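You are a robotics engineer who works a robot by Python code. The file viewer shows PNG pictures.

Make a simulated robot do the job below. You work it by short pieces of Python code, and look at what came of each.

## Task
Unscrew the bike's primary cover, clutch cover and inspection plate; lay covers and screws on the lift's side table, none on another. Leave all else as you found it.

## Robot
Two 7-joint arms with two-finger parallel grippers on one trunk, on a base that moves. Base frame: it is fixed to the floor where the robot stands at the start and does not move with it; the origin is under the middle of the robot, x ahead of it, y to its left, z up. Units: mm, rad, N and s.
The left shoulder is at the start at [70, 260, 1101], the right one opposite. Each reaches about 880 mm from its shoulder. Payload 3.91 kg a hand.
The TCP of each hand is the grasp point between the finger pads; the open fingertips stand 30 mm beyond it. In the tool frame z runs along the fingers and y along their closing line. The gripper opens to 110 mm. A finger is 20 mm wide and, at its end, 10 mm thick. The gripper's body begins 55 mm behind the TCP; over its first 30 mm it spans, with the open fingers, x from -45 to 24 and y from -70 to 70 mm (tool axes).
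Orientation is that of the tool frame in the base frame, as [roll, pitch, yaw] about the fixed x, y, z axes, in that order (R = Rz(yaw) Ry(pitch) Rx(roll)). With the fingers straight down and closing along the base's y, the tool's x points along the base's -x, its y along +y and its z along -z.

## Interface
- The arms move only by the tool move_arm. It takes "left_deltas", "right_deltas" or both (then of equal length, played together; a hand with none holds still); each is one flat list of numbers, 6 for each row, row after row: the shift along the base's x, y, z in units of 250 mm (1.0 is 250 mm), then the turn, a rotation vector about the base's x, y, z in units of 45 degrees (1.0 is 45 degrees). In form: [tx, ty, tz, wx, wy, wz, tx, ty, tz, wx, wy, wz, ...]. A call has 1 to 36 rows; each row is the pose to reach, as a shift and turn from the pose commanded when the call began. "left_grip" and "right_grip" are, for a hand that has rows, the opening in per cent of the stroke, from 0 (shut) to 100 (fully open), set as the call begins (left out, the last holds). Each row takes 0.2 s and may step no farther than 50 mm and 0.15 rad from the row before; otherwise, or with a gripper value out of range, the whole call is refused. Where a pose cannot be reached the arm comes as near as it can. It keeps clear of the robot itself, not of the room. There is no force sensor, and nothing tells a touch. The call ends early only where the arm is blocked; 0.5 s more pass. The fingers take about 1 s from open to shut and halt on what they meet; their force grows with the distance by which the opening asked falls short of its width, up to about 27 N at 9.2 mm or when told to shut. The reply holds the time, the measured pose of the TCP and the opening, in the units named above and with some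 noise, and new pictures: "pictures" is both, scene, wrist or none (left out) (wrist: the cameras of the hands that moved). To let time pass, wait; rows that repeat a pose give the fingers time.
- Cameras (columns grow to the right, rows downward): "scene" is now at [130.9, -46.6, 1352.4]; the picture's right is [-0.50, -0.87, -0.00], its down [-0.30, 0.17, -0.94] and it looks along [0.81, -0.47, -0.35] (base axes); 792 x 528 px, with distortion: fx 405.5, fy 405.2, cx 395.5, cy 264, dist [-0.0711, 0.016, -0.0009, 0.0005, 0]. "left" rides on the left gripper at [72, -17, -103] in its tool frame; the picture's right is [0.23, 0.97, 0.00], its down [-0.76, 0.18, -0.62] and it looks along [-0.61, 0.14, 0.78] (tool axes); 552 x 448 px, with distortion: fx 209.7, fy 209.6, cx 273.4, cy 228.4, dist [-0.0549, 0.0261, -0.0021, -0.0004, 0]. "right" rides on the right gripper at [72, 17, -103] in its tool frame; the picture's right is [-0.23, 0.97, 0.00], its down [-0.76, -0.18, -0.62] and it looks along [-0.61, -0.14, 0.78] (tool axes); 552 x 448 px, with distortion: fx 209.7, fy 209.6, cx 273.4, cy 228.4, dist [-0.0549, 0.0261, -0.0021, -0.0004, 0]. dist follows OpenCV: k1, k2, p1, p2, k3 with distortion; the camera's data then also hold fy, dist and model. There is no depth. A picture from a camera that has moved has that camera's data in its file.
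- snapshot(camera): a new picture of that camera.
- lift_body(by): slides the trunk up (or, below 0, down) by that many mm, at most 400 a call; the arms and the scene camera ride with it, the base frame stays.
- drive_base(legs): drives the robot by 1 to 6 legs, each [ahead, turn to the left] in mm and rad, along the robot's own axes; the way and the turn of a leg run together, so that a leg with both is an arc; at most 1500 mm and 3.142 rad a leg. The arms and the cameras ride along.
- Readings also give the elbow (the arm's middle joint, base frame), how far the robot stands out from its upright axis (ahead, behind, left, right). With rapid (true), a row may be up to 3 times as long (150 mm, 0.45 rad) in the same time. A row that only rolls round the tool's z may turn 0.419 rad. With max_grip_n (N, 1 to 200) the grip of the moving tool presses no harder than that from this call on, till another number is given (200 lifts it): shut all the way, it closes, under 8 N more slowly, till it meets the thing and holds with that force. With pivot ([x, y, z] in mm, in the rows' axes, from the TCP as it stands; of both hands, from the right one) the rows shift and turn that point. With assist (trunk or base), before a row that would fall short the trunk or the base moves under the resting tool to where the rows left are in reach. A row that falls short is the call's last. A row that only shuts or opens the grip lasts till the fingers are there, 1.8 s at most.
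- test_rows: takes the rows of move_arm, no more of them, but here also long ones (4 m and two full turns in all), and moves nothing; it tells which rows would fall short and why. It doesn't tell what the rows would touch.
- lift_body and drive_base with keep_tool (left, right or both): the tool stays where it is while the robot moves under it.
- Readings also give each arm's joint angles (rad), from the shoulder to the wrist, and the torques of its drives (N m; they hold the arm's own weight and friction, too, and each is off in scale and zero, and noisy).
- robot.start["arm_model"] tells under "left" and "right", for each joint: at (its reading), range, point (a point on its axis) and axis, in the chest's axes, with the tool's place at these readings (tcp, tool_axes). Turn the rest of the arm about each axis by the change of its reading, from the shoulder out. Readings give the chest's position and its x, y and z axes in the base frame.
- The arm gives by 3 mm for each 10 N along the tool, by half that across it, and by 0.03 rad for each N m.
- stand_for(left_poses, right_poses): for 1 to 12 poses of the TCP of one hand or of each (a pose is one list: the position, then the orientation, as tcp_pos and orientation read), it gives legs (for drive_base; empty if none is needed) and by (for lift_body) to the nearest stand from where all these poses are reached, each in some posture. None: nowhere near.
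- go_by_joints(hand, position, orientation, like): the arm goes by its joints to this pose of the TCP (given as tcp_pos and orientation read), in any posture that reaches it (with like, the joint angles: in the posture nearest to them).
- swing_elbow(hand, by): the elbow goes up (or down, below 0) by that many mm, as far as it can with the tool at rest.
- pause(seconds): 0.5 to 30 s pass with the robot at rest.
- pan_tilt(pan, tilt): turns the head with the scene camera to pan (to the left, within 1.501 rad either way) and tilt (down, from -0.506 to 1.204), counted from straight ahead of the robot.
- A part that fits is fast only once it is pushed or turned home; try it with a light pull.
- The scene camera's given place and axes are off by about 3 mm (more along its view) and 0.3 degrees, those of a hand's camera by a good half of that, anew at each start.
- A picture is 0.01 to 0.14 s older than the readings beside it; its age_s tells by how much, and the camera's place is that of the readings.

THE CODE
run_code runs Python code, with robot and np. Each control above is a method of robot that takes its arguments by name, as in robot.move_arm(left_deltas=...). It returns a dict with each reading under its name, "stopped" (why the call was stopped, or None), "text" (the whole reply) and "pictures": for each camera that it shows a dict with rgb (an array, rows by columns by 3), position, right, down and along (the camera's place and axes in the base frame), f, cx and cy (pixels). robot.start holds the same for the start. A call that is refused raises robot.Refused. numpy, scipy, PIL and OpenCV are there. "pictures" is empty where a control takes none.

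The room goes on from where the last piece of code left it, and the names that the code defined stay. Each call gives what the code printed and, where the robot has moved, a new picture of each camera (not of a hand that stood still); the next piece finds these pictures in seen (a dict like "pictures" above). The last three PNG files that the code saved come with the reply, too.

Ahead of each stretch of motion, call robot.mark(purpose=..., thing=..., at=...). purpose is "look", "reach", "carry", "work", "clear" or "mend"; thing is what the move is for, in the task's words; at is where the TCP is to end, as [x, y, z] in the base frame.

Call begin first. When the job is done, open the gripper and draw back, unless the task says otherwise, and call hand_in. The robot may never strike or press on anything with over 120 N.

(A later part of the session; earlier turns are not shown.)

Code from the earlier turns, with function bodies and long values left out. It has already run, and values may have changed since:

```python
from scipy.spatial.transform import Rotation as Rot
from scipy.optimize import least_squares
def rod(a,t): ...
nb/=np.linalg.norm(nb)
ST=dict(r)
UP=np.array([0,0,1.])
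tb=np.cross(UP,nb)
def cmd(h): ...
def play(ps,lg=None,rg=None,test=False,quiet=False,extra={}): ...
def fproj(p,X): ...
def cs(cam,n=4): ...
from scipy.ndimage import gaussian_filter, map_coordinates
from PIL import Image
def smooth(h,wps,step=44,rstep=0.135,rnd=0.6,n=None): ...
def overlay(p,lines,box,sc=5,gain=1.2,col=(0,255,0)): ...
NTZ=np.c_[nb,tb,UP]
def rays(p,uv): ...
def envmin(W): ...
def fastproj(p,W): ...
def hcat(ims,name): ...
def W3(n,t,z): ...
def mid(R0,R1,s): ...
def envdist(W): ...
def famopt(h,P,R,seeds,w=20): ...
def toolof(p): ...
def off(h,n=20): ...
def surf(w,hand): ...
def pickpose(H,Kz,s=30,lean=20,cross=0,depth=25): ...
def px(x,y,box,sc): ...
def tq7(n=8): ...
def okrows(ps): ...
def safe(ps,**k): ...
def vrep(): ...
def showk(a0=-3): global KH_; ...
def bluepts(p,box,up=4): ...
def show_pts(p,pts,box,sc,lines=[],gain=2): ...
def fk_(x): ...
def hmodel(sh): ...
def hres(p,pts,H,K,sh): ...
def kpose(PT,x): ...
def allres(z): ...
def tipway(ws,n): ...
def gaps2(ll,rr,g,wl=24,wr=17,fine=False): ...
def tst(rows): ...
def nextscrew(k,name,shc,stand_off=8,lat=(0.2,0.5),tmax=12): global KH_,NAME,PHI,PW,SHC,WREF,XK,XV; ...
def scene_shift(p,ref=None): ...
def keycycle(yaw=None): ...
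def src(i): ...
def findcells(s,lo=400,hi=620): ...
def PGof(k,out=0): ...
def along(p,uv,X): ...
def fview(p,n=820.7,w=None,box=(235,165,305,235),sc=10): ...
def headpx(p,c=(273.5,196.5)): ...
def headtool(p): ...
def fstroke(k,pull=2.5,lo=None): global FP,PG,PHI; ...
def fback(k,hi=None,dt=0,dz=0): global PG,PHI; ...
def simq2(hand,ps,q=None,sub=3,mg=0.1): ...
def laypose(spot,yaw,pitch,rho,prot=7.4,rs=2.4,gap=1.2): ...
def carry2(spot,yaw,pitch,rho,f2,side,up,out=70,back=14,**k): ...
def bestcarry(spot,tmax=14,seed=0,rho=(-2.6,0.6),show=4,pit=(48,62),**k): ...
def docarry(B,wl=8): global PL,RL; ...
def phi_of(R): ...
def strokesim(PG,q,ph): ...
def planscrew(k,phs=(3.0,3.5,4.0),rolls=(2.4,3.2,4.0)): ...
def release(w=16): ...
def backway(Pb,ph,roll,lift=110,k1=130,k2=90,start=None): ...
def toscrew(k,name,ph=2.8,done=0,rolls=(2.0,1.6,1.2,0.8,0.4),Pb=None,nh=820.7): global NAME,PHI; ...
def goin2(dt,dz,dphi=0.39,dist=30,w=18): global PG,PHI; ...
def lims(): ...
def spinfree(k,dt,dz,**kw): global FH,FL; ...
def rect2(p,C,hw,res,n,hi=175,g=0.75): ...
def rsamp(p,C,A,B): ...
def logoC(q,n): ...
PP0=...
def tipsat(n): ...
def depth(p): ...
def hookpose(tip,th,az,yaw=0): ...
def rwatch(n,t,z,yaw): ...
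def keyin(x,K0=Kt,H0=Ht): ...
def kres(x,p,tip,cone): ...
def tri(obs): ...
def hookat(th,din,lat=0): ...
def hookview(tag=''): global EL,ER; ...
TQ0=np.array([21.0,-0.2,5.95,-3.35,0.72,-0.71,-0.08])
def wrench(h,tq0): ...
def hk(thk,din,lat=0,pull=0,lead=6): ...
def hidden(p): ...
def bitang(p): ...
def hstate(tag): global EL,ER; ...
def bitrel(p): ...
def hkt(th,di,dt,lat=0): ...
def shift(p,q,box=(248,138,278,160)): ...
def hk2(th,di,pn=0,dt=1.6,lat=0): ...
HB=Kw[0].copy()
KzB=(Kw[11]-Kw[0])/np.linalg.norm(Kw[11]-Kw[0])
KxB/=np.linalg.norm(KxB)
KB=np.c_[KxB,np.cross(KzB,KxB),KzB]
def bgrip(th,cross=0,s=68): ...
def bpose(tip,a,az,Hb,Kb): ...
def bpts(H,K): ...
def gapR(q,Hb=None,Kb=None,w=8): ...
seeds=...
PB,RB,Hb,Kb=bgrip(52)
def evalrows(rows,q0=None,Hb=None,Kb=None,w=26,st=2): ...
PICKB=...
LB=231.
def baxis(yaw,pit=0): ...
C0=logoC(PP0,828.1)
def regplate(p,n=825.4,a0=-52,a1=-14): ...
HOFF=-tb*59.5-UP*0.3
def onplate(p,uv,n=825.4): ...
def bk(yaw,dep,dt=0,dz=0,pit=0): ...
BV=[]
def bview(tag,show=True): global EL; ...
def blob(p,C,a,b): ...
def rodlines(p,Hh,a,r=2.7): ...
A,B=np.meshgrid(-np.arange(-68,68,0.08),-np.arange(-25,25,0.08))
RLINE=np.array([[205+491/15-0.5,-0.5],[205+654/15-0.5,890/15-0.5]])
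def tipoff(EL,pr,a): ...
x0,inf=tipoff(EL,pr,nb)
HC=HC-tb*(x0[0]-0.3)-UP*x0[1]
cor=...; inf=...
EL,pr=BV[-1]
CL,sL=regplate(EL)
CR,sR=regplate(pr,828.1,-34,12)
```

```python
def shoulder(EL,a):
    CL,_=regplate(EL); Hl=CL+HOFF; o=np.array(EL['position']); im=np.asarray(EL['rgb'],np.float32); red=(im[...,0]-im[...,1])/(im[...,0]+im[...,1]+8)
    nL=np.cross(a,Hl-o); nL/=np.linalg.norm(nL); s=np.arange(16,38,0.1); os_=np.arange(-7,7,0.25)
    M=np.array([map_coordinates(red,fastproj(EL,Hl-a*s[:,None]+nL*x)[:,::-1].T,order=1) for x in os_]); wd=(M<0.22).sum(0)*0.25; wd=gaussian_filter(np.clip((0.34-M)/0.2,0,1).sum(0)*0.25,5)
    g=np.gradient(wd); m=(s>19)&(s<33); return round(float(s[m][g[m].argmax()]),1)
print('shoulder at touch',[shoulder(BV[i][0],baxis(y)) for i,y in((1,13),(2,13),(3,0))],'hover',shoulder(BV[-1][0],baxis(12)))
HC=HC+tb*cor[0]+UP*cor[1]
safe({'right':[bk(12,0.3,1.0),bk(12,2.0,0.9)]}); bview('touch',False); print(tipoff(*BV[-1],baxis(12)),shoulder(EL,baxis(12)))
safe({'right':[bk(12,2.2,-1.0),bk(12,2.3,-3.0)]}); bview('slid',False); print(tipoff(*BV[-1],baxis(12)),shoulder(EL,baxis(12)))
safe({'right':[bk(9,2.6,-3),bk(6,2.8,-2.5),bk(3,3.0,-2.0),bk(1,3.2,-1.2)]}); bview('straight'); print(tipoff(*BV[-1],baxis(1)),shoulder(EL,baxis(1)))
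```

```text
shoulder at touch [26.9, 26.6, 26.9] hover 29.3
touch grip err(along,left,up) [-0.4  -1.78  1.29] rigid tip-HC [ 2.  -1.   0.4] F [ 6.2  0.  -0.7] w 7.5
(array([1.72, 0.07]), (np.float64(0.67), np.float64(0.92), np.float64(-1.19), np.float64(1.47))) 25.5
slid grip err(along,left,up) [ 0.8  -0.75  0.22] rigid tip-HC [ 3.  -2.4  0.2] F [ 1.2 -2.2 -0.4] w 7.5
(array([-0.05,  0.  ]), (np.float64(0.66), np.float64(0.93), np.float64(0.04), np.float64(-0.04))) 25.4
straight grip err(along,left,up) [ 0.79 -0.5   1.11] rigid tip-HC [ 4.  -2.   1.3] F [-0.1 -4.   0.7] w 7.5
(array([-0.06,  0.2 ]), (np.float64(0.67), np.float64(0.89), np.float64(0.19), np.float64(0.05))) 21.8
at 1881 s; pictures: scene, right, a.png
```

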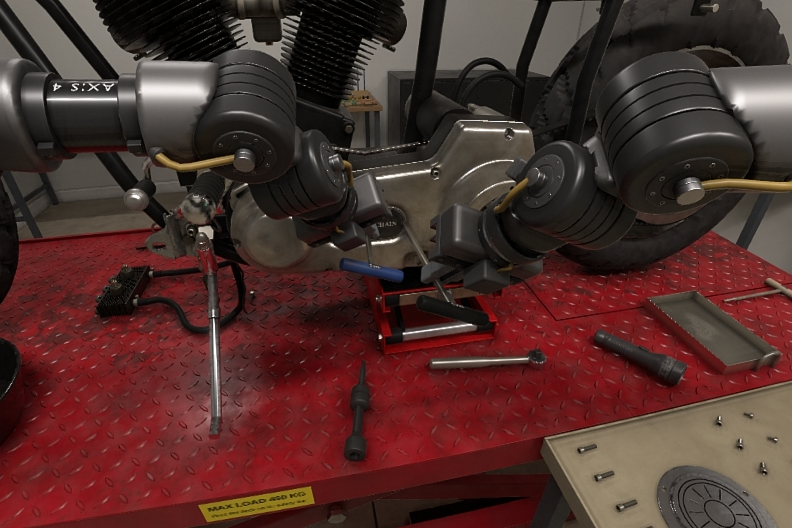

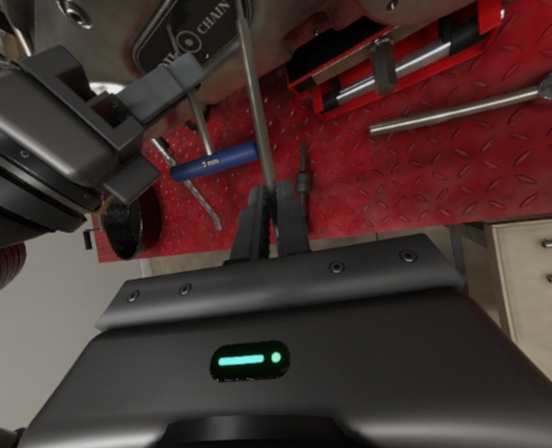

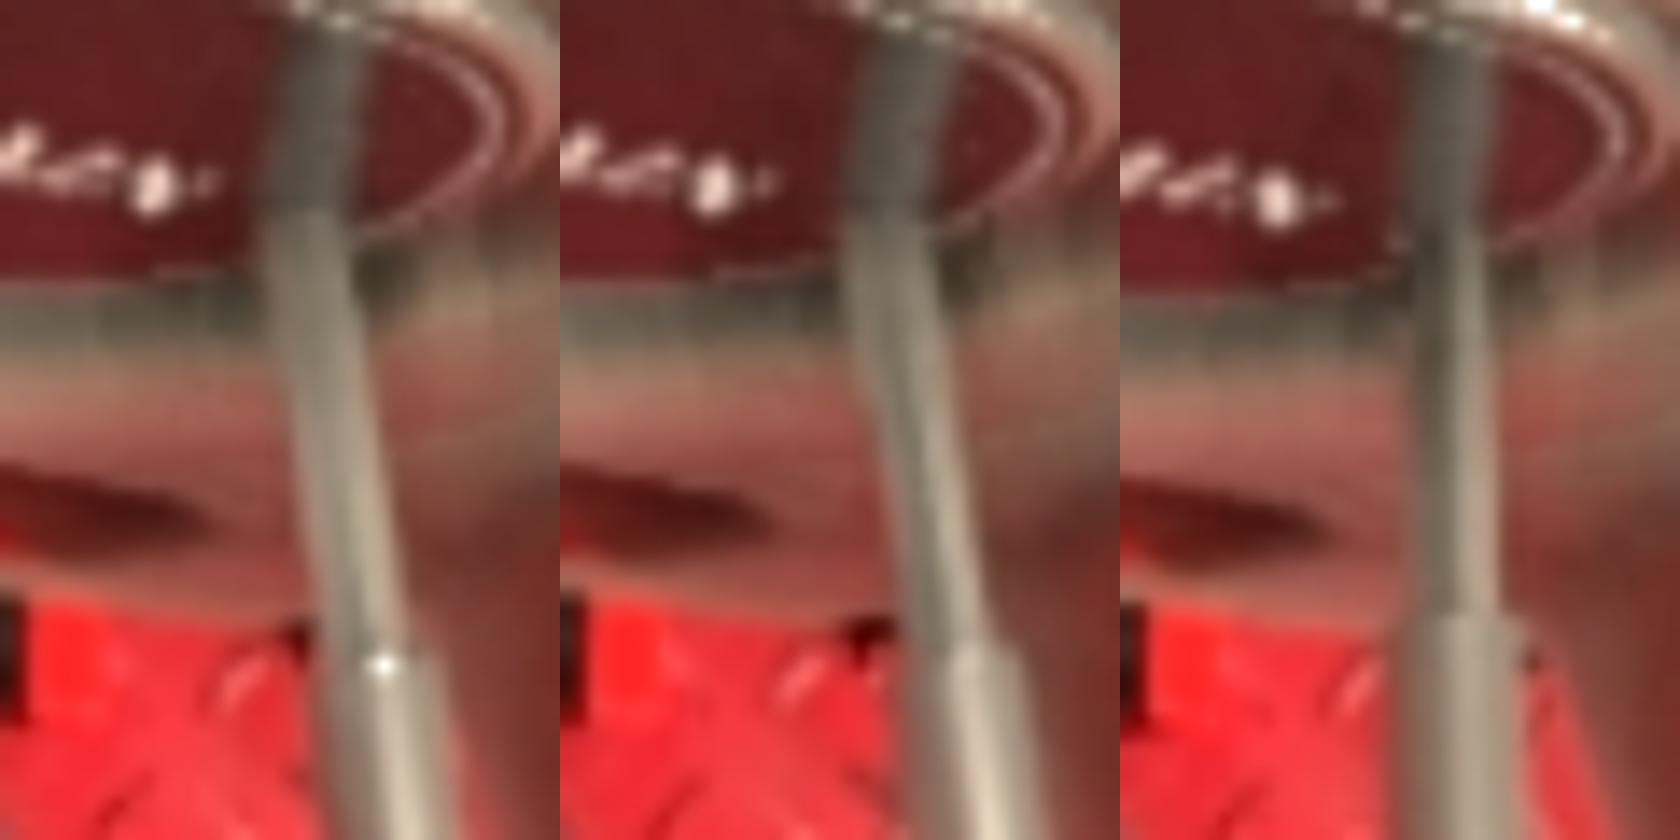

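```python
robot.mark(purpose='work',thing='pull the inspection plate out with the cocked 5 mm key',at=[float(v) for v in bk(20,-4)[0]])
safe({'right':[bk(4,3.2,-0.3),bk(8,3.2,0),bk(12,3.2,0),bk(16,3.1,0),bk(20,3.0,0)]}); bview('cocked',False); TQ20=np.array(ST['right_joint torques']); print(shoulder(EL,baxis(20)),np.round(TQ20,2))
def rig():
    Pt,Rt=toolof(BV[-1][1]); return float((Pt+Rt@(Hb+Kb[:,2]*LB)-HC)@baxis(20))
r0=rig()
for d in(0.8,-1.0,-2.6):
    safe({'right':[bk(20,d,0)]}); bview('pull %.1f'%d,False); print('   moved',round(r0-rig(),2),shoulder(EL,baxis(20)),wrench('right',TQ20)[0])
    if r0-rig()>2.6: break
I=Image.new('RGB',(1680,900))
for k,(e,_) in enumerate(BV[-4:]): I.paste(overlay(e,[],(304,150,346,212),10,gain=1.7),(420*k,0)); I.paste(overlay(e,[],(160,95,370,205),2,gain=1.7),(420*k,630))
I.save('a.png')
```

```text
cocked grip err(along,left,up) [-0.27 -0.88 -0.1 ] rigid tip-HC [ 3.  -0.3 -0.6] F [-2.4  1.  -0.1] w 0.0
23.1 [22.08 -1.95  7.68 -3.56  1.69 -0.44  0.05]
pull 0.8 grip err(along,left,up) [ 0.   -1.35 -0.7 ] rigid tip-HC [ 1.4 -1.5 -1.2] F [-2.7  0.5  0.7] w 0.0
   moved 1.93 23.4 [-0.1 -0.5  0.8]
pull -1.0 grip err(along,left,up) [-0.16 -3.87  0.99] rigid tip-HC [ 0.3 -4.3  0.6] F [-2.3  0.4  0.2] w 0.0
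   moved 3.9 23.3 [ 0.3 -0.5  0.3]
at 1885 s; pictures: scene, right, a.png
```

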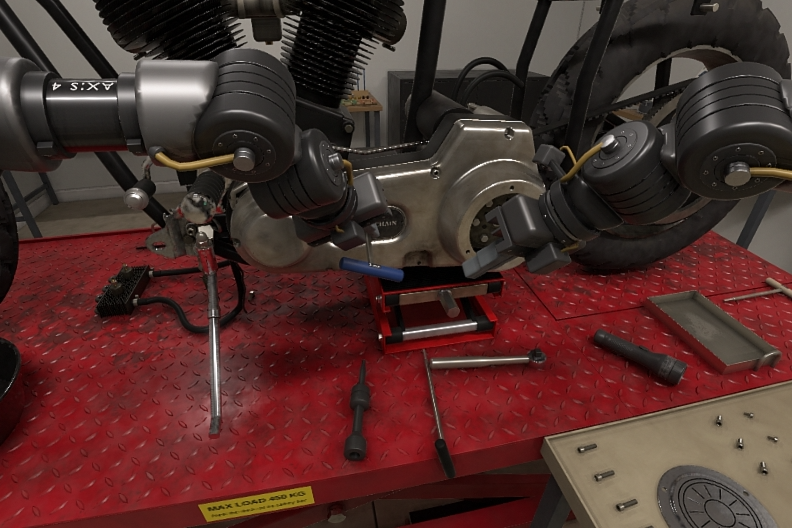

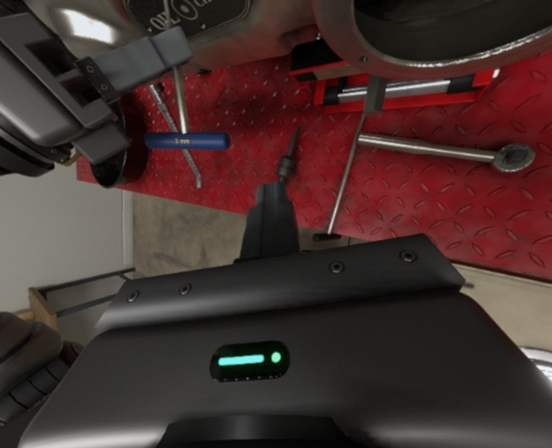

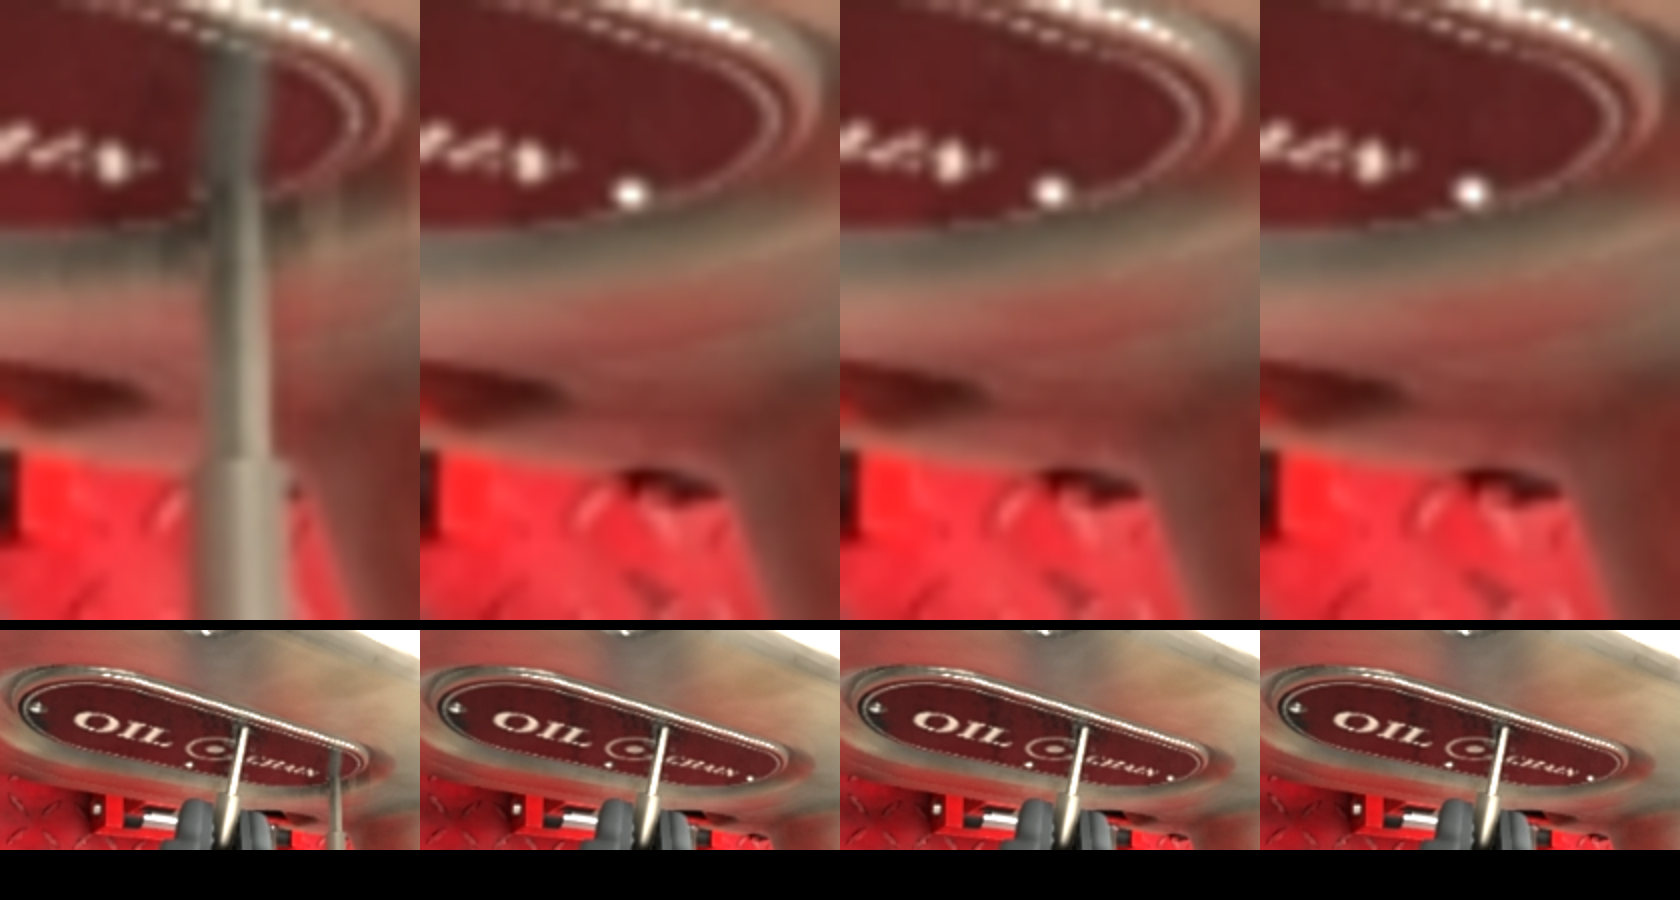

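```python
pS=cs('scene',6); pr=cs('right',8); EL=cs('left',8)
hcat([overlay(pS,[],(380,320,560,500),5,gain=1.4),overlay(pr,[],(270,80,410,260),5,gain=1.6)],'a.png')
I=Image.new('RGB',(1680,900))
for k,(e,p_) in enumerate(BV[-4:-1]): I.paste(overlay(p_,[],(200,0,420,290),2,gain=1.5),(560*k,0))
I.paste(overlay(EL,[],(160,95,370,175),4,gain=1.7),(0,580)); I.save('b.png')
print(ST['right_gripper_width'],ST['left_gripper_width'],wrench('left',TQ0))
```

```text
0.0 7.4 (array([-0.2, -0.6,  0.2]), array([ 0.04, -0.12,  0.2 ]))
at 1885 s; pictures: a.png, b.png
```

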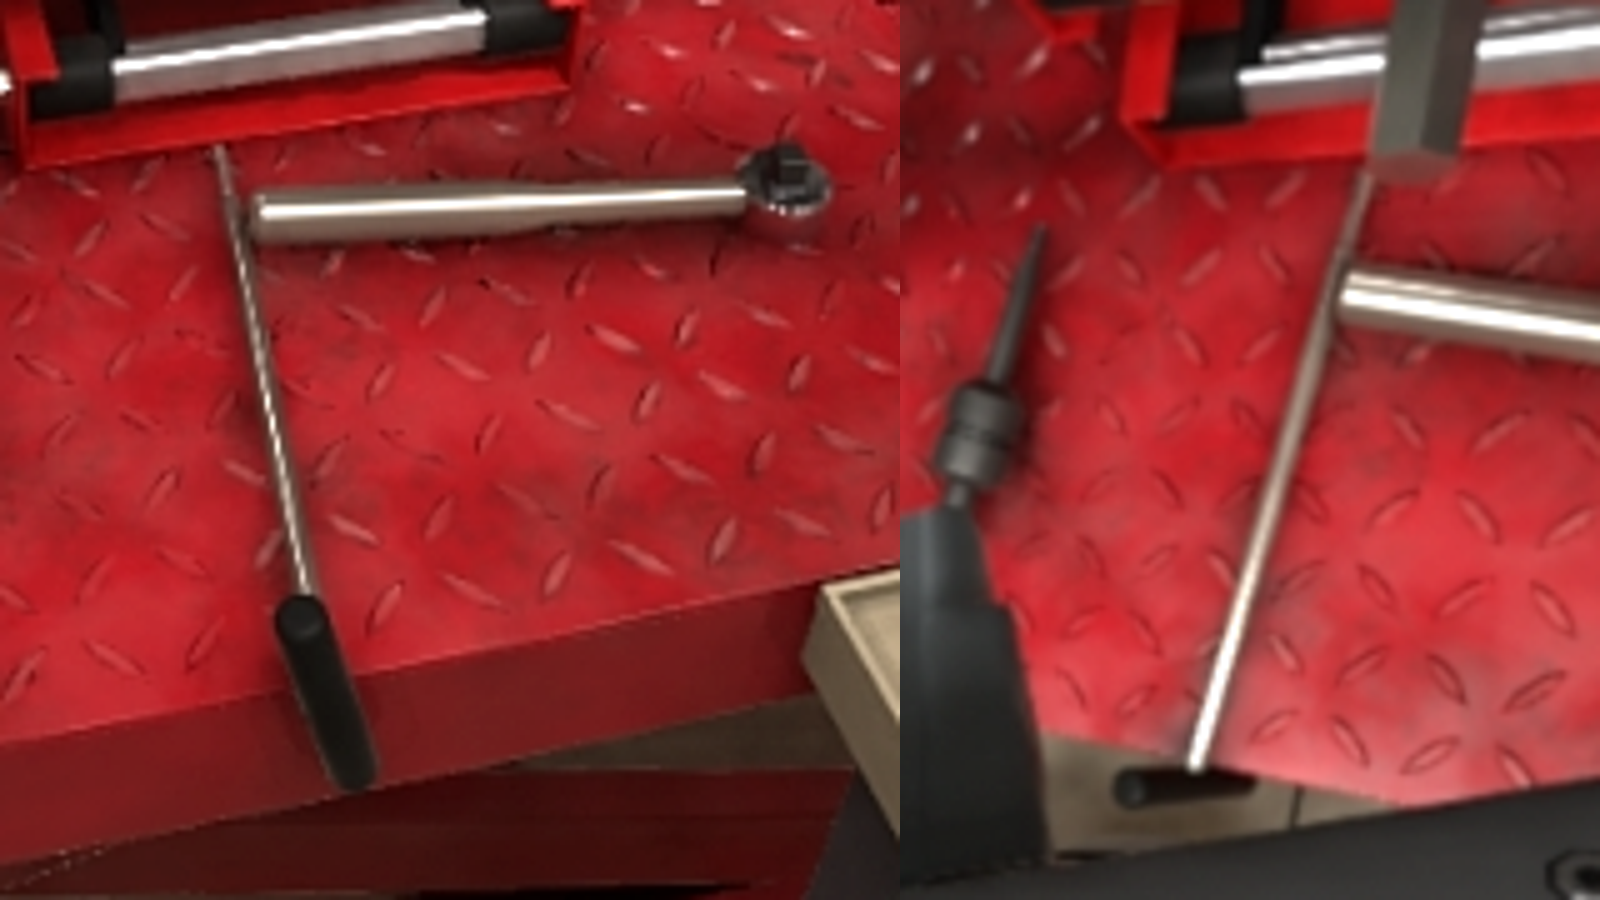

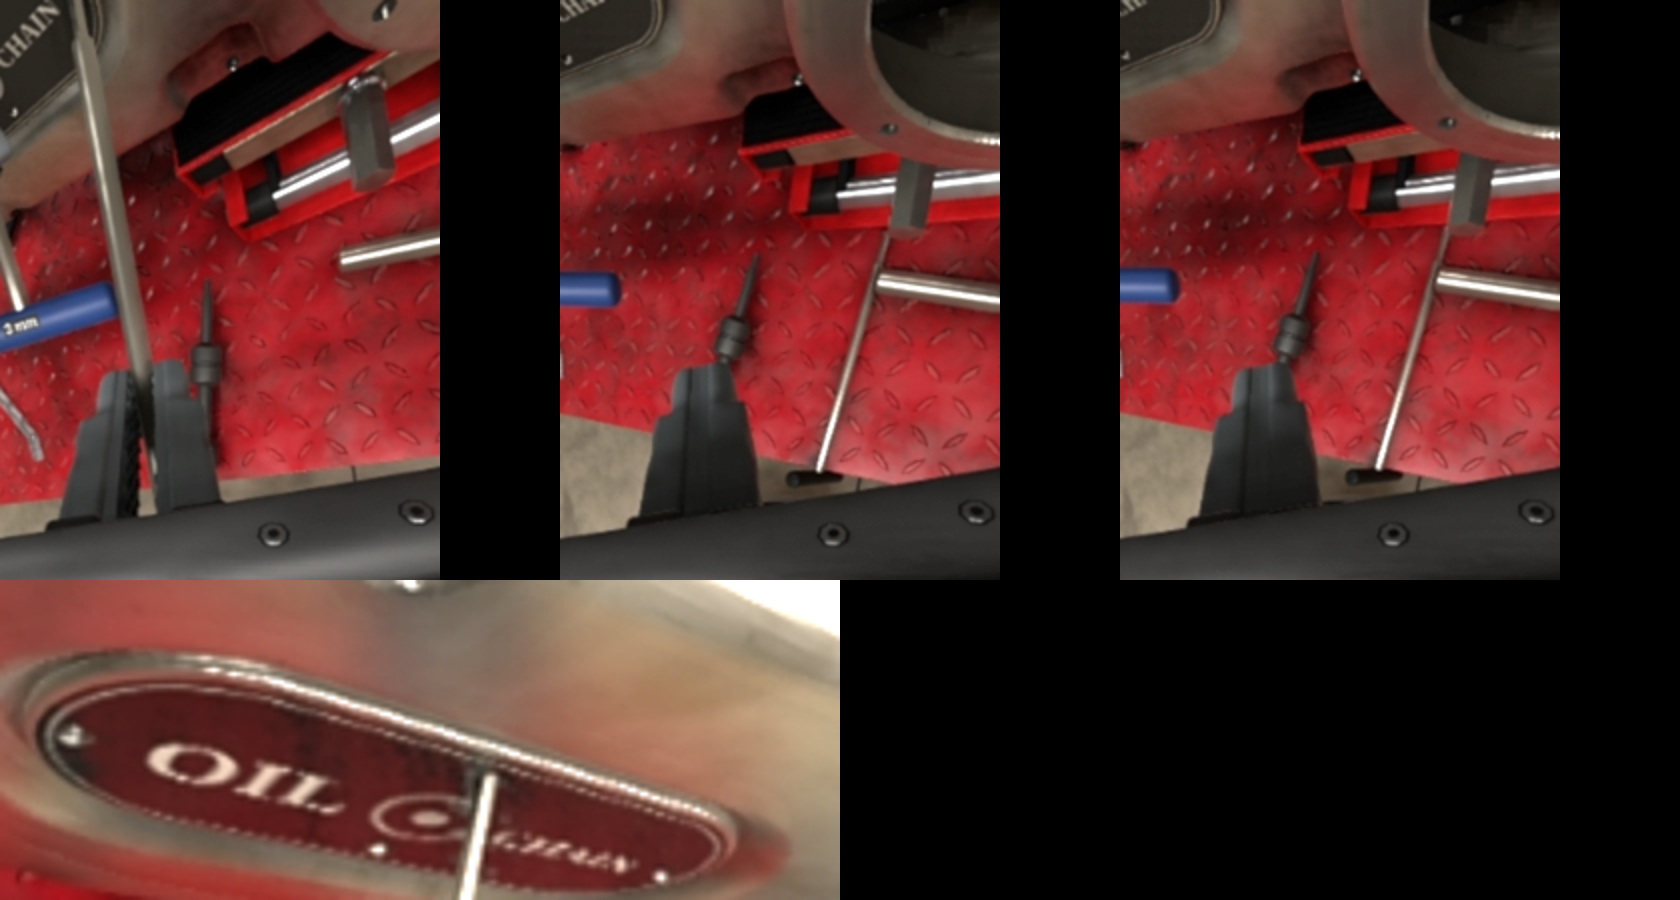

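```python
print(ST['right_gripper_width'], (cmd('right')[0]@NTZ).round())
pS=cs('scene',10); pr=cs('right',12); bS=(380,320); bR=(270,80)
oS=dict(tip=px(218,146,bS,5),top=px(302,620,bS,5),bot=px(356,772,bS,5),root=px(304,592,bS,5)); oR=dict(top=px(1133-900,790,bR,5),bot=px(1247-900,782,bR,5),root=px(1196-900,768,bR,5),mid=px(1362-900,185,bR,5))
def kfall(x):
    K=Rot.from_rotvec(x[3:6]).as_matrix()@KB; return W3(*x[:3]),K
def lined(p,A,B,uv):
    a_,b_=fproj(p,np.array([A,B])); d=(b_-a_)/np.linalg.norm(b_-a_); return (np.array(uv)-a_)@np.array([d[1],-d[0]])
def res(x):
    H,K=kfall(x); r=[]
    r+=list(fproj(pS,(H+K[:,2]*231)[None])[0]-oS['tip'])
    for p,o in((pS,oS),(pr,oR)):
        r+=list(fproj(p,(H+K[:,0]*44)[None])[0]-o['top']); r+=list(0.6*(fproj(p,(H-K[:,0]*42)[None])[0]-o['bot'])); r.append(lined(p,H,H+K[:,2]*231,o['root']))
    r.append(lined(pr,H,H+K[:,2]*231,oR['mid'])); r.append(0.4*(H[2]-724.5)); r.append(0.4*((H+K[:,2]*200)[2]-724.5)); return np.array(r)
sol=least_squares(res,np.r_[590,-580,725,KzB*1.2]); HF,KF=kfall(sol.x); print(sol.fun.round(1)); print('H',(HF@NTZ).round(1),'tip',((HF+KF[:,2]*231)@NTZ).round(1),'handle axis',(KF[:,0]@NTZ).round(2),'up side was',(KB[:,1]@NTZ).round(2),'now',(KF[:,1]@NTZ).round(2))
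kl=[[HF,HF+KF[:,2]*231],[HF-KF[:,0]*45,HF+KF[:,0]*45]]
hcat([overlay(pS,kl,(400,335,500,490),6,gain=1.4),overlay(pr,kl,(290,100,390,255),6,gain=1.6)],'a.png')
for th in(60,70,80):
    P,R=pickpose(HF,KF[:,2],s=75,lean=th-90,depth=25); print(th,famopt('right',P,R,seeds+[PICKB['q']]),(surf(24,'right')@R.T+P)[:,2].min().round(1))
```

```text
0.0 [ 662. -618. 1030.]
[ 0.3  1.1  0.2 -0.  -0.2 -0.5  1.  -0.6 -0.4 -0.5 -0.7 -0.1 -0.4 -0.8  0.8]
H [ 601.3 -572.7  722.6] tip [ 830.7 -599.5  727.1] handle axis [0.01 0.26 0.97] up side was [-0.18  0.01  0.98] now [-0.12 -0.96  0.26]
60 (np.float64(0.45), np.float64(0.45), 118, 96, array([ 1.75,  0.07, -2.12,  1.8 , -1.01, -0.49, -0.  ])) 714.6
70 (np.float64(0.46), np.float64(0.46), 121, 109, array([ 1.77,  0.07, -2.1 ,  1.69, -1.  , -0.23, -0.1 ])) 715.8
80 (np.float64(0.44), np.float64(0.44), 84, 120, array([ 1.76,  0.04, -2.09,  1.53, -1.03,  0.02, -0.21])) 717.2
at 1885 s; pictures: a.png
```

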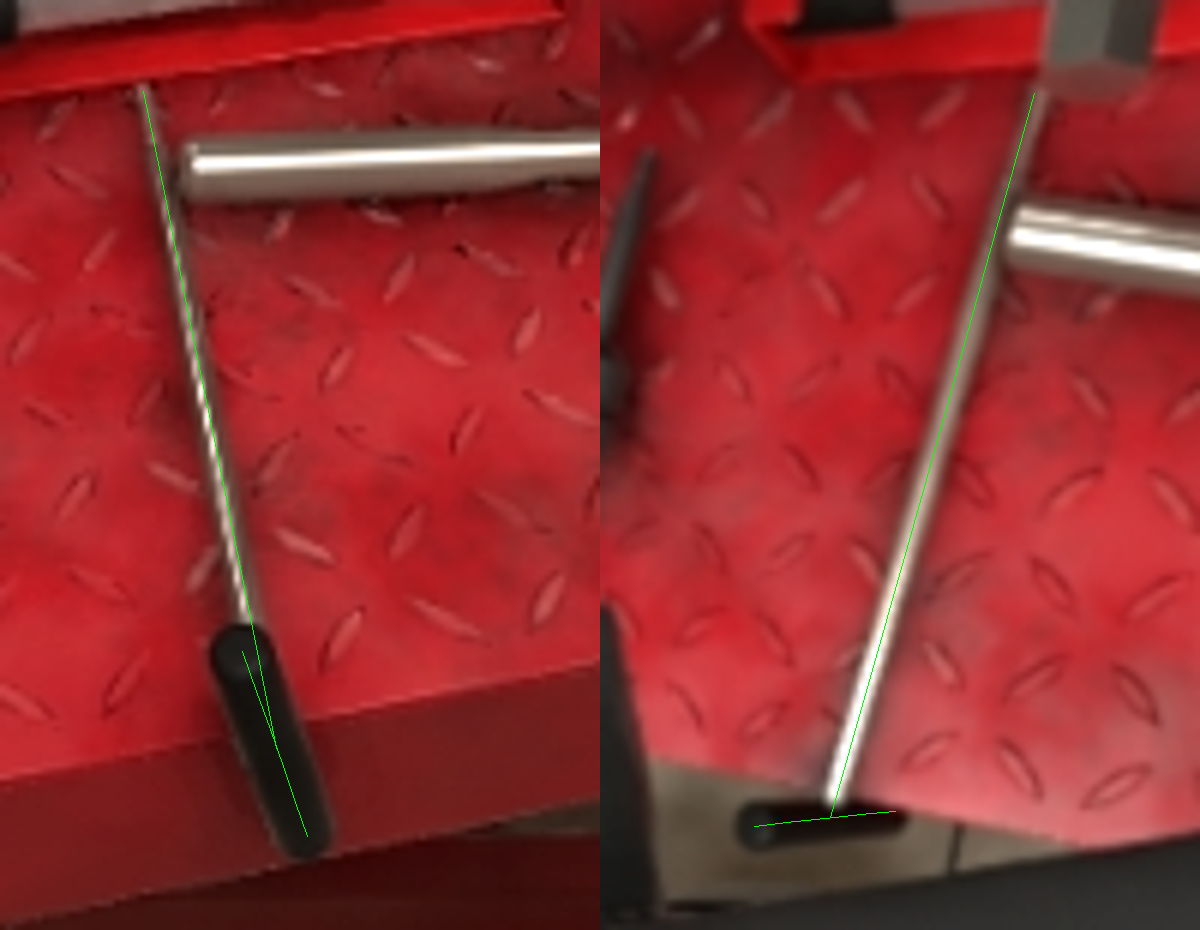

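```python
KzF=KF[:,2].copy(); KzF[2]=0; KzF/=np.linalg.norm(KzF); HF0=HF.copy(); HF0[2]=724.5
PF,RF=pickpose(HF0,KzF,s=76,lean=-16,depth=28.5); print('lowest',(surf(24,'right')@RF.T+PF)[:,2].min())
P0,R0=cmd('right'); rng=np.random.default_rng(2); out=[]
for it in range(12):
    w1=(W3(rng.uniform(610,650),rng.uniform(-670,-625),rng.uniform(880,960)),mid(R0,RF,rng.uniform(0.3,0.7)))
    rows=smooth('right',[w1,(PF+UP*60-nb*5,RF),(PF+UP*26,RF)]); Q,E,G,er=evalrows(rows+[(PF,RF)],w=24,st=1)
    out.append((min(E[:,0].min(),E[:,1].min()/120,E[:,2].min()/120,G[:,:3].min()/100),E.min(0),G[:-2].min(0),Q[-1],rows))
out.sort(key=lambda x:-x[0]); o=out[0]; print(round(o[0],2),o[1].round(2),o[2].round(),o[3].round(2)); rows=o[4]
if o[0]>0.25 and okrows({'right':rows}):
    robot.mark(purpose='mend',thing='fallen 5 mm key',at=[float(v) for v in PF])
    safe({'right':rows},rg=24); pr,_=off('right',10); pS=cs('scene',4); kl=[[HF0,HF0+KzF*231]]
    hcat([overlay(pr,kl,(170,0,390,290),3,gain=1.3),overlay(pS,kl,(370,330,520,475),6,gain=1.3)],'a.png'); print(wrench('left',TQ0))
```

```text
lowest 720.3017338979225
0.44 [  0.44  97.4  119.54] [61. 51. 50. 37.] [ 1.79  0.05 -2.12  1.62 -0.98 -0.08 -0.14]
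right avg TCP [ 670.  -580.   778.4] - cmd [1.03 0.55 0.47]
(array([-1. ,  1.1,  0.9]), array([-0.03,  0.01,  0.04]))
at 1887 s; pictures: scene, right, a.png
```

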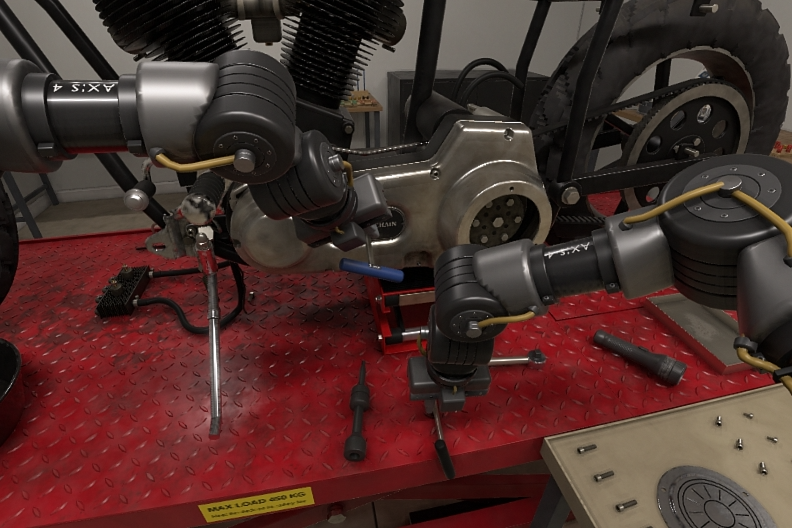

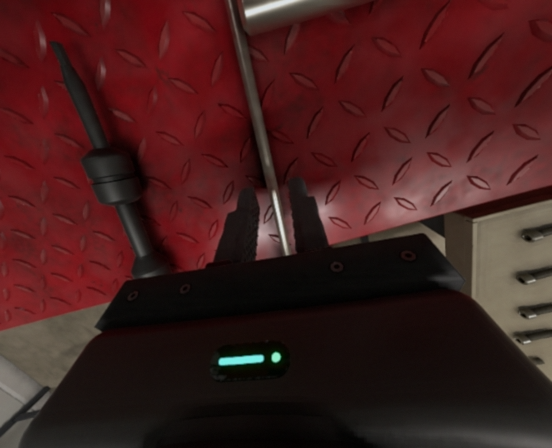

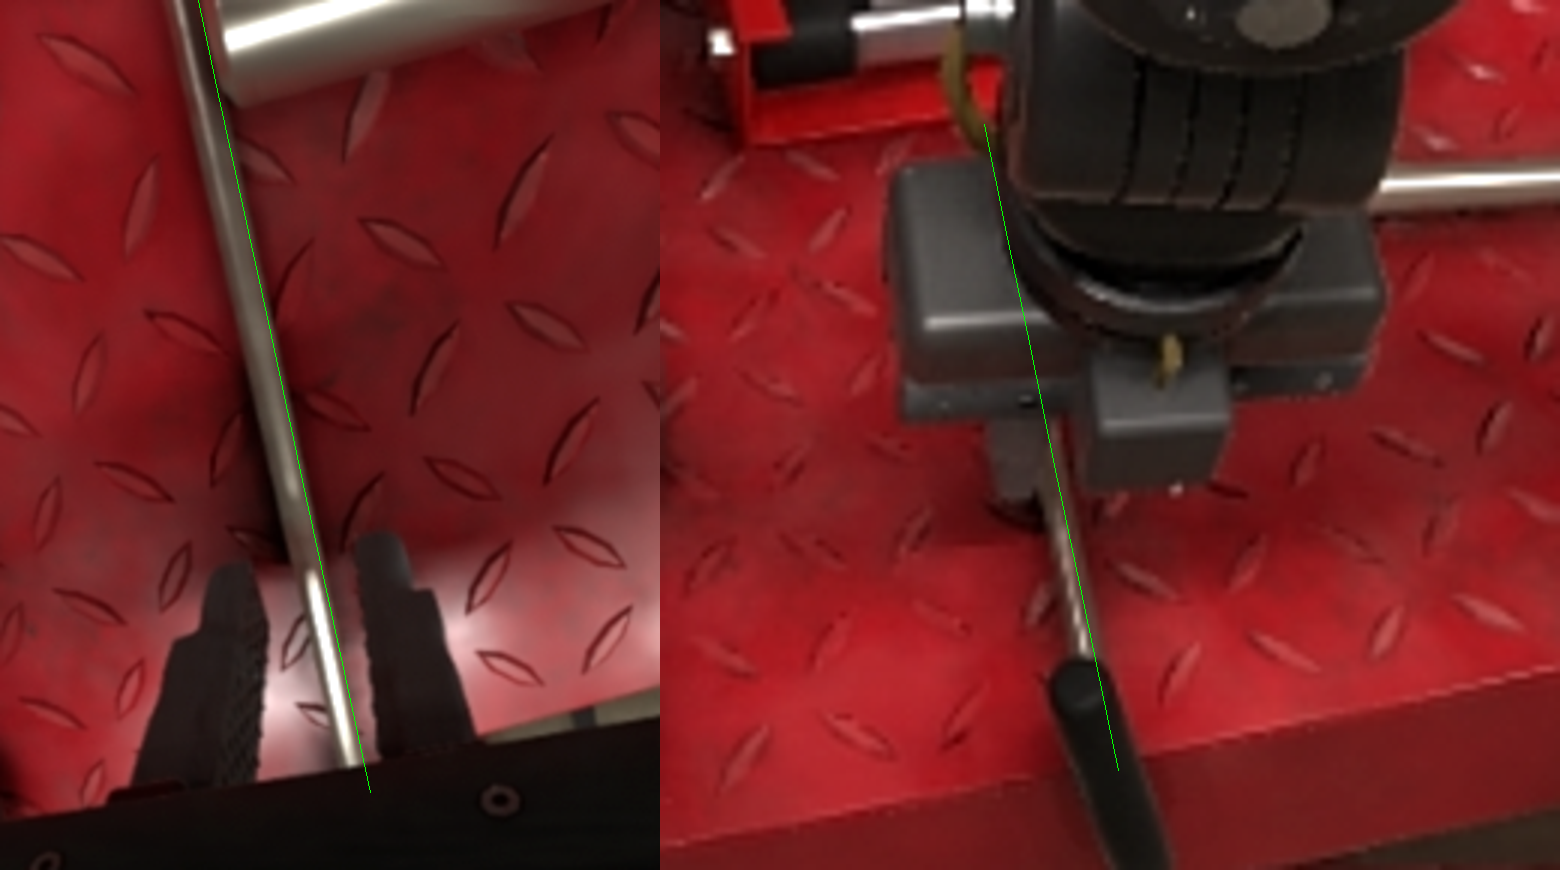

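```python
PF=PF+tb*1.8; P0,R0=cmd('right')
safe({'right':[(PF+UP*12,RF),(PF+UP*4,RF),(PF+UP*2.5,RF)]}); _,d0=off('right',10); T0=np.array(ST['right_joint torques']); dz=2.5
for dz in(-0.5,-2.5,-4.5):
    safe({'right':[(PF+UP*dz,RF)]}); _,d1=off('right',10); F=wrench('right',T0)[0]; print(dz,F)
    if F[2]<-4.5: break
play({'right':[(PF+UP*(dz+0.8),RF)]},rg=0,extra={'max_grip_n':200},quiet=True); pa,_=off('right',8); print(ST['right_gripper_width']); PFg=cmd('right')[0].copy()
if 6<ST['right_gripper_width']<9:
    safe({'right':[(PFg+UP*5,RF),(PFg+UP*14-nb*3,RF)]}); pb,_=off('right',8); print(ST['right_gripper_width']); pS=cs('scene',6)
    hcat([overlay(pa,[],(200,0,340,270),3,gain=1.6),overlay(pb,[],(200,0,340,270),3,gain=1.6),overlay(pS,[],(385,335,505,490),5,gain=1.4)],'a.png')
```

```text
right avg TCP [ 669.8 -580.4  755.1] - cmd [ 0.8  -1.58  0.66]
right avg TCP [ 669.  -579.6  752.8] - cmd [ 0.01 -0.84  1.44]
-0.5 [-0.8 -0.1 -2. ]
right avg TCP [ 669.  -579.6  752.8] - cmd [ 0.04 -0.83  3.42]
-2.5 [ 1.4  0.6 -6.5]
right avg TCP [ 668.5 -579.3  752.8] - cmd [-0.44 -0.49  2.61]
7.6
right avg TCP [ 666.5 -580.8  765. ] - cmd [ 0.58 -2.03  0.79]
7.6
at 1890 s; pictures: scene, right, a.png
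```

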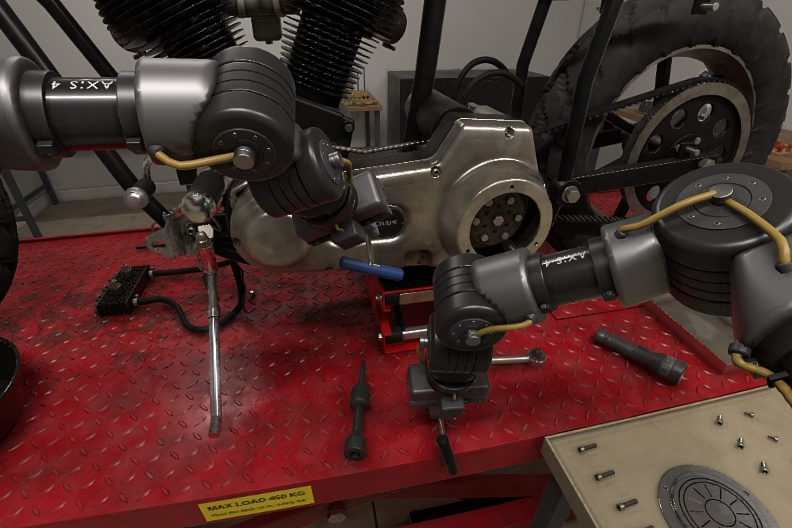

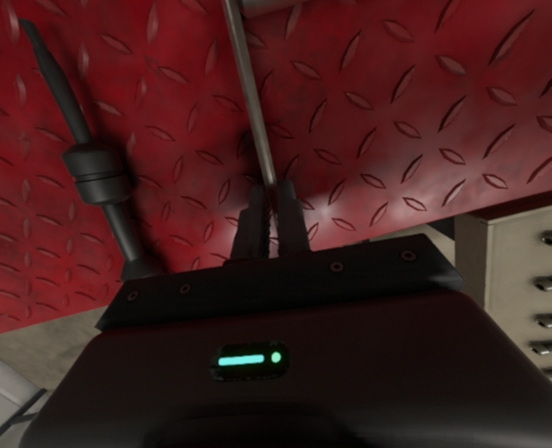

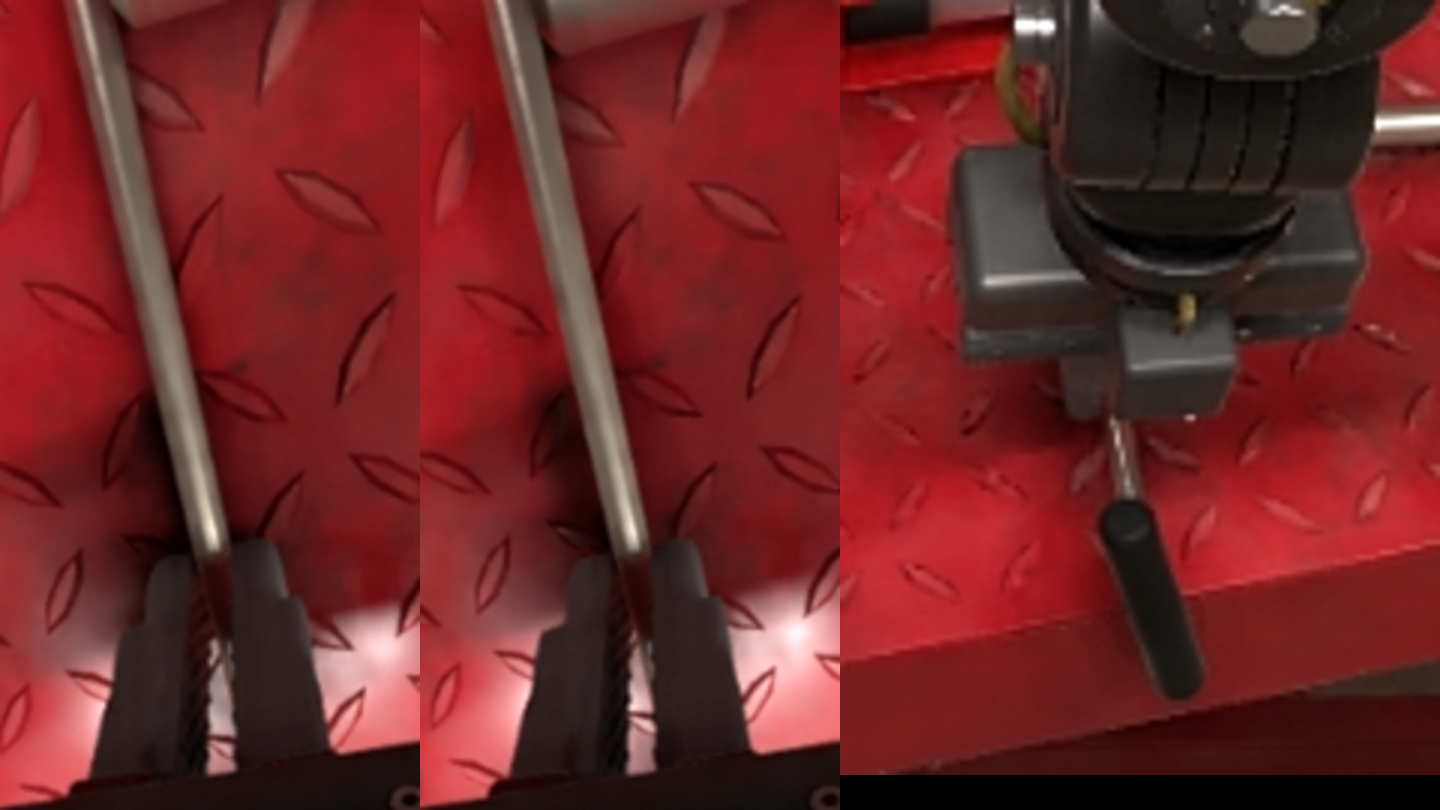

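```python
Pg_,Rg_=PFg+UP*2.6,RF; Hn=Rg_.T@(HF0+tb*2.0+UP*0.7-Pg_); Kzn=Rg_.T@KzF; print(Hn.round(1),Kzn.round(2))
BACK=24; KzH=np.r_[KzB[:2],0]; KzH/=np.linalg.norm(KzH); RC=HB+KzB*197   # where the shaft rests on the jack's roller
HB2=HB-KzH*BACK; E_=HB2-KxB*44
def rollpose(phi,lift=0,lean=0,back=0):
    f=np.radians(phi); H=E_+KxB*(44*np.cos(f)-5*np.sin(f))+UP*(44*np.sin(f)+7*np.cos(f)-7+lift); k=RC+UP*(lift-1.3)-H; k/=np.linalg.norm(k); H=H-k*back
    up=UP-k*(k@UP); up/=np.linalg.norm(up); up=rod(k,-np.radians(lean))@up; st=-np.array([0,0,1.]); st=st-Kzn*(st@Kzn); st/=np.linalg.norm(st)
    R=np.c_[k,up,np.cross(k,up)]@np.c_[Kzn,st,np.cross(Kzn,st)].T; return H-R@Hn,R
print('lean dir',(-rollpose(60,0,15)[1][:,2]@NTZ).round(2))
P0,R0=cmd('right'); A1=rollpose(60,16,15,45); A2=rollpose(60,12,15); A3=rollpose(60,0,15)
rowsA=smooth('right',[(P0+UP*42-nb*6,R0),A1,A2],rnd=0.5,step=36)+[rollpose(60,4,15),rollpose(60,-0.5,15)]
rowsB=[rollpose(f,-2.5,15*f/60) for f in(52,42,32,22,12,4,0)]
Q,E,G,er=evalrows(rowsA+rowsB,w=8,st=1); print(E.min(0).round(2),er); print(G.round().T)
W_=surf(8,'right')@A2[1].T+A2[0]; e=envmin(W_); print((W_[e.argmin()]@NTZ).round(),e.min())
for P,R in rowsA: print(((P+R@Hn)@NTZ).round(),((P+R@(Hn+Kzn*231))@NTZ).round())
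print(tst(rowsA+rowsB))
```

```text
[-73.1  -0.2   7.7] [0.96 0.   0.28]
lean dir [-0.29  0.24  0.93]
[  0.31  49.17 124.38] 0.03558854367980902
[[ 63.  63.  75.  89. 104.  99.  82.  84.  86.  90.  96. 104. 115. 128. 140. 147.]
 [ 47.  52.  63.  76.  89.  85.  70.  71.  72.  77.  83.  92. 103. 116. 128. 134.]
 [ 53.  55.  72.  91. 110. 106.  88.  88.  88.  90.  95. 101. 109. 119. 128. 133.]
 [ 15.  29.  29.  29.  30.  28.   5.   6.   9.  10.   7.   4.   1.  -4.  -7.  -9.]]
[ 761. -702.  933.] 5.439287783808481
[ 594. -571.  764.] [ 824. -598.  764.]
[ 591. -588.  778.] [ 821. -610.  779.]
[ 590. -624.  779.] [ 820. -636.  781.]
[ 588. -661.  781.] [ 819. -664.  782.]
[ 587. -696.  782.] [ 818. -689.  782.]
[ 603. -710.  781.] [ 834. -699.  781.]
[ 631. -709.  778.] [ 862. -698.  778.]
[ 631. -709.  770.] [ 862. -698.  770.]
[ 631. -709.  766.] [ 862. -698.  766.]
ok
at 1890 s; pictures: scene
```

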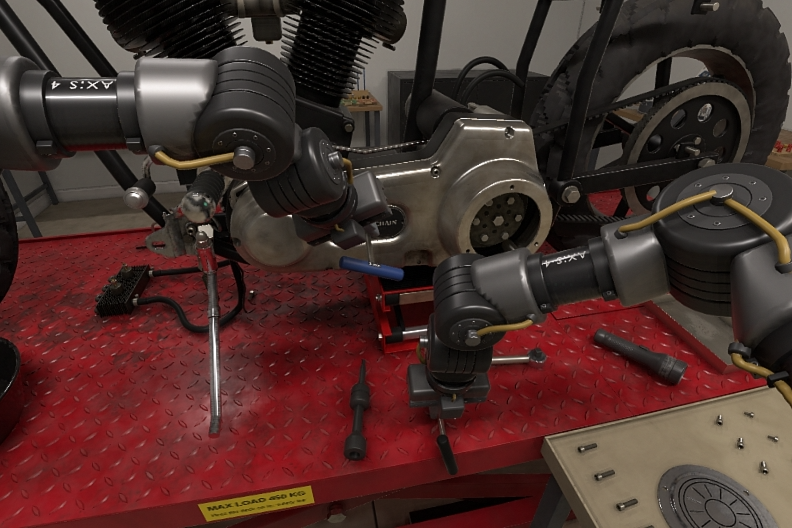

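```python
for P,R in(rowsA[-1],rowsB[3],rowsB[-1]):
    W_=surf(8,'right')@R.T+P; D=envdist(W_); print({k:(round(v.min()),(W_[v.argmin()]@NTZ).round().tolist()) for k,v in D.items() if v.min()<22})
robot.mark(purpose='mend',thing='fallen 5 mm key back to its place',at=[float(v) for v in rowsB[-1][0]])
safe({'right':rowsA[:-2]}); T0=np.array(ST['right_joint torques']); pa,_=off('right',8); print(ST['right_gripper_width']); pS=cs('scene',6); Pt,Rt=toolof(pa); kl=[[Pt+Rt@Hn,Pt+Rt@(Hn+Kzn*231)]]
hcat([overlay(pa,kl,(170,0,390,290),3,gain=1.5),overlay(pS,kl,(430,290,570,440),6,gain=1.4)],'a.png')
```

```text
{'derby': (9, [757.0, -699.0, 932.0]), 'dome': (13, [757.0, -699.0, 932.0]), 'deck': (13, [697.0, -693.0, 758.0])}
{'deck': (1, [700.0, -677.0, 746.0])}
{'deck': (-9, [699.0, -692.0, 736.0])}
right avg TCP [ 699.2 -701.6  806. ] - cmd [ 0.57 -2.84  0.88]
7.6
at 1892 s; pictures: scene, right, a.png
```

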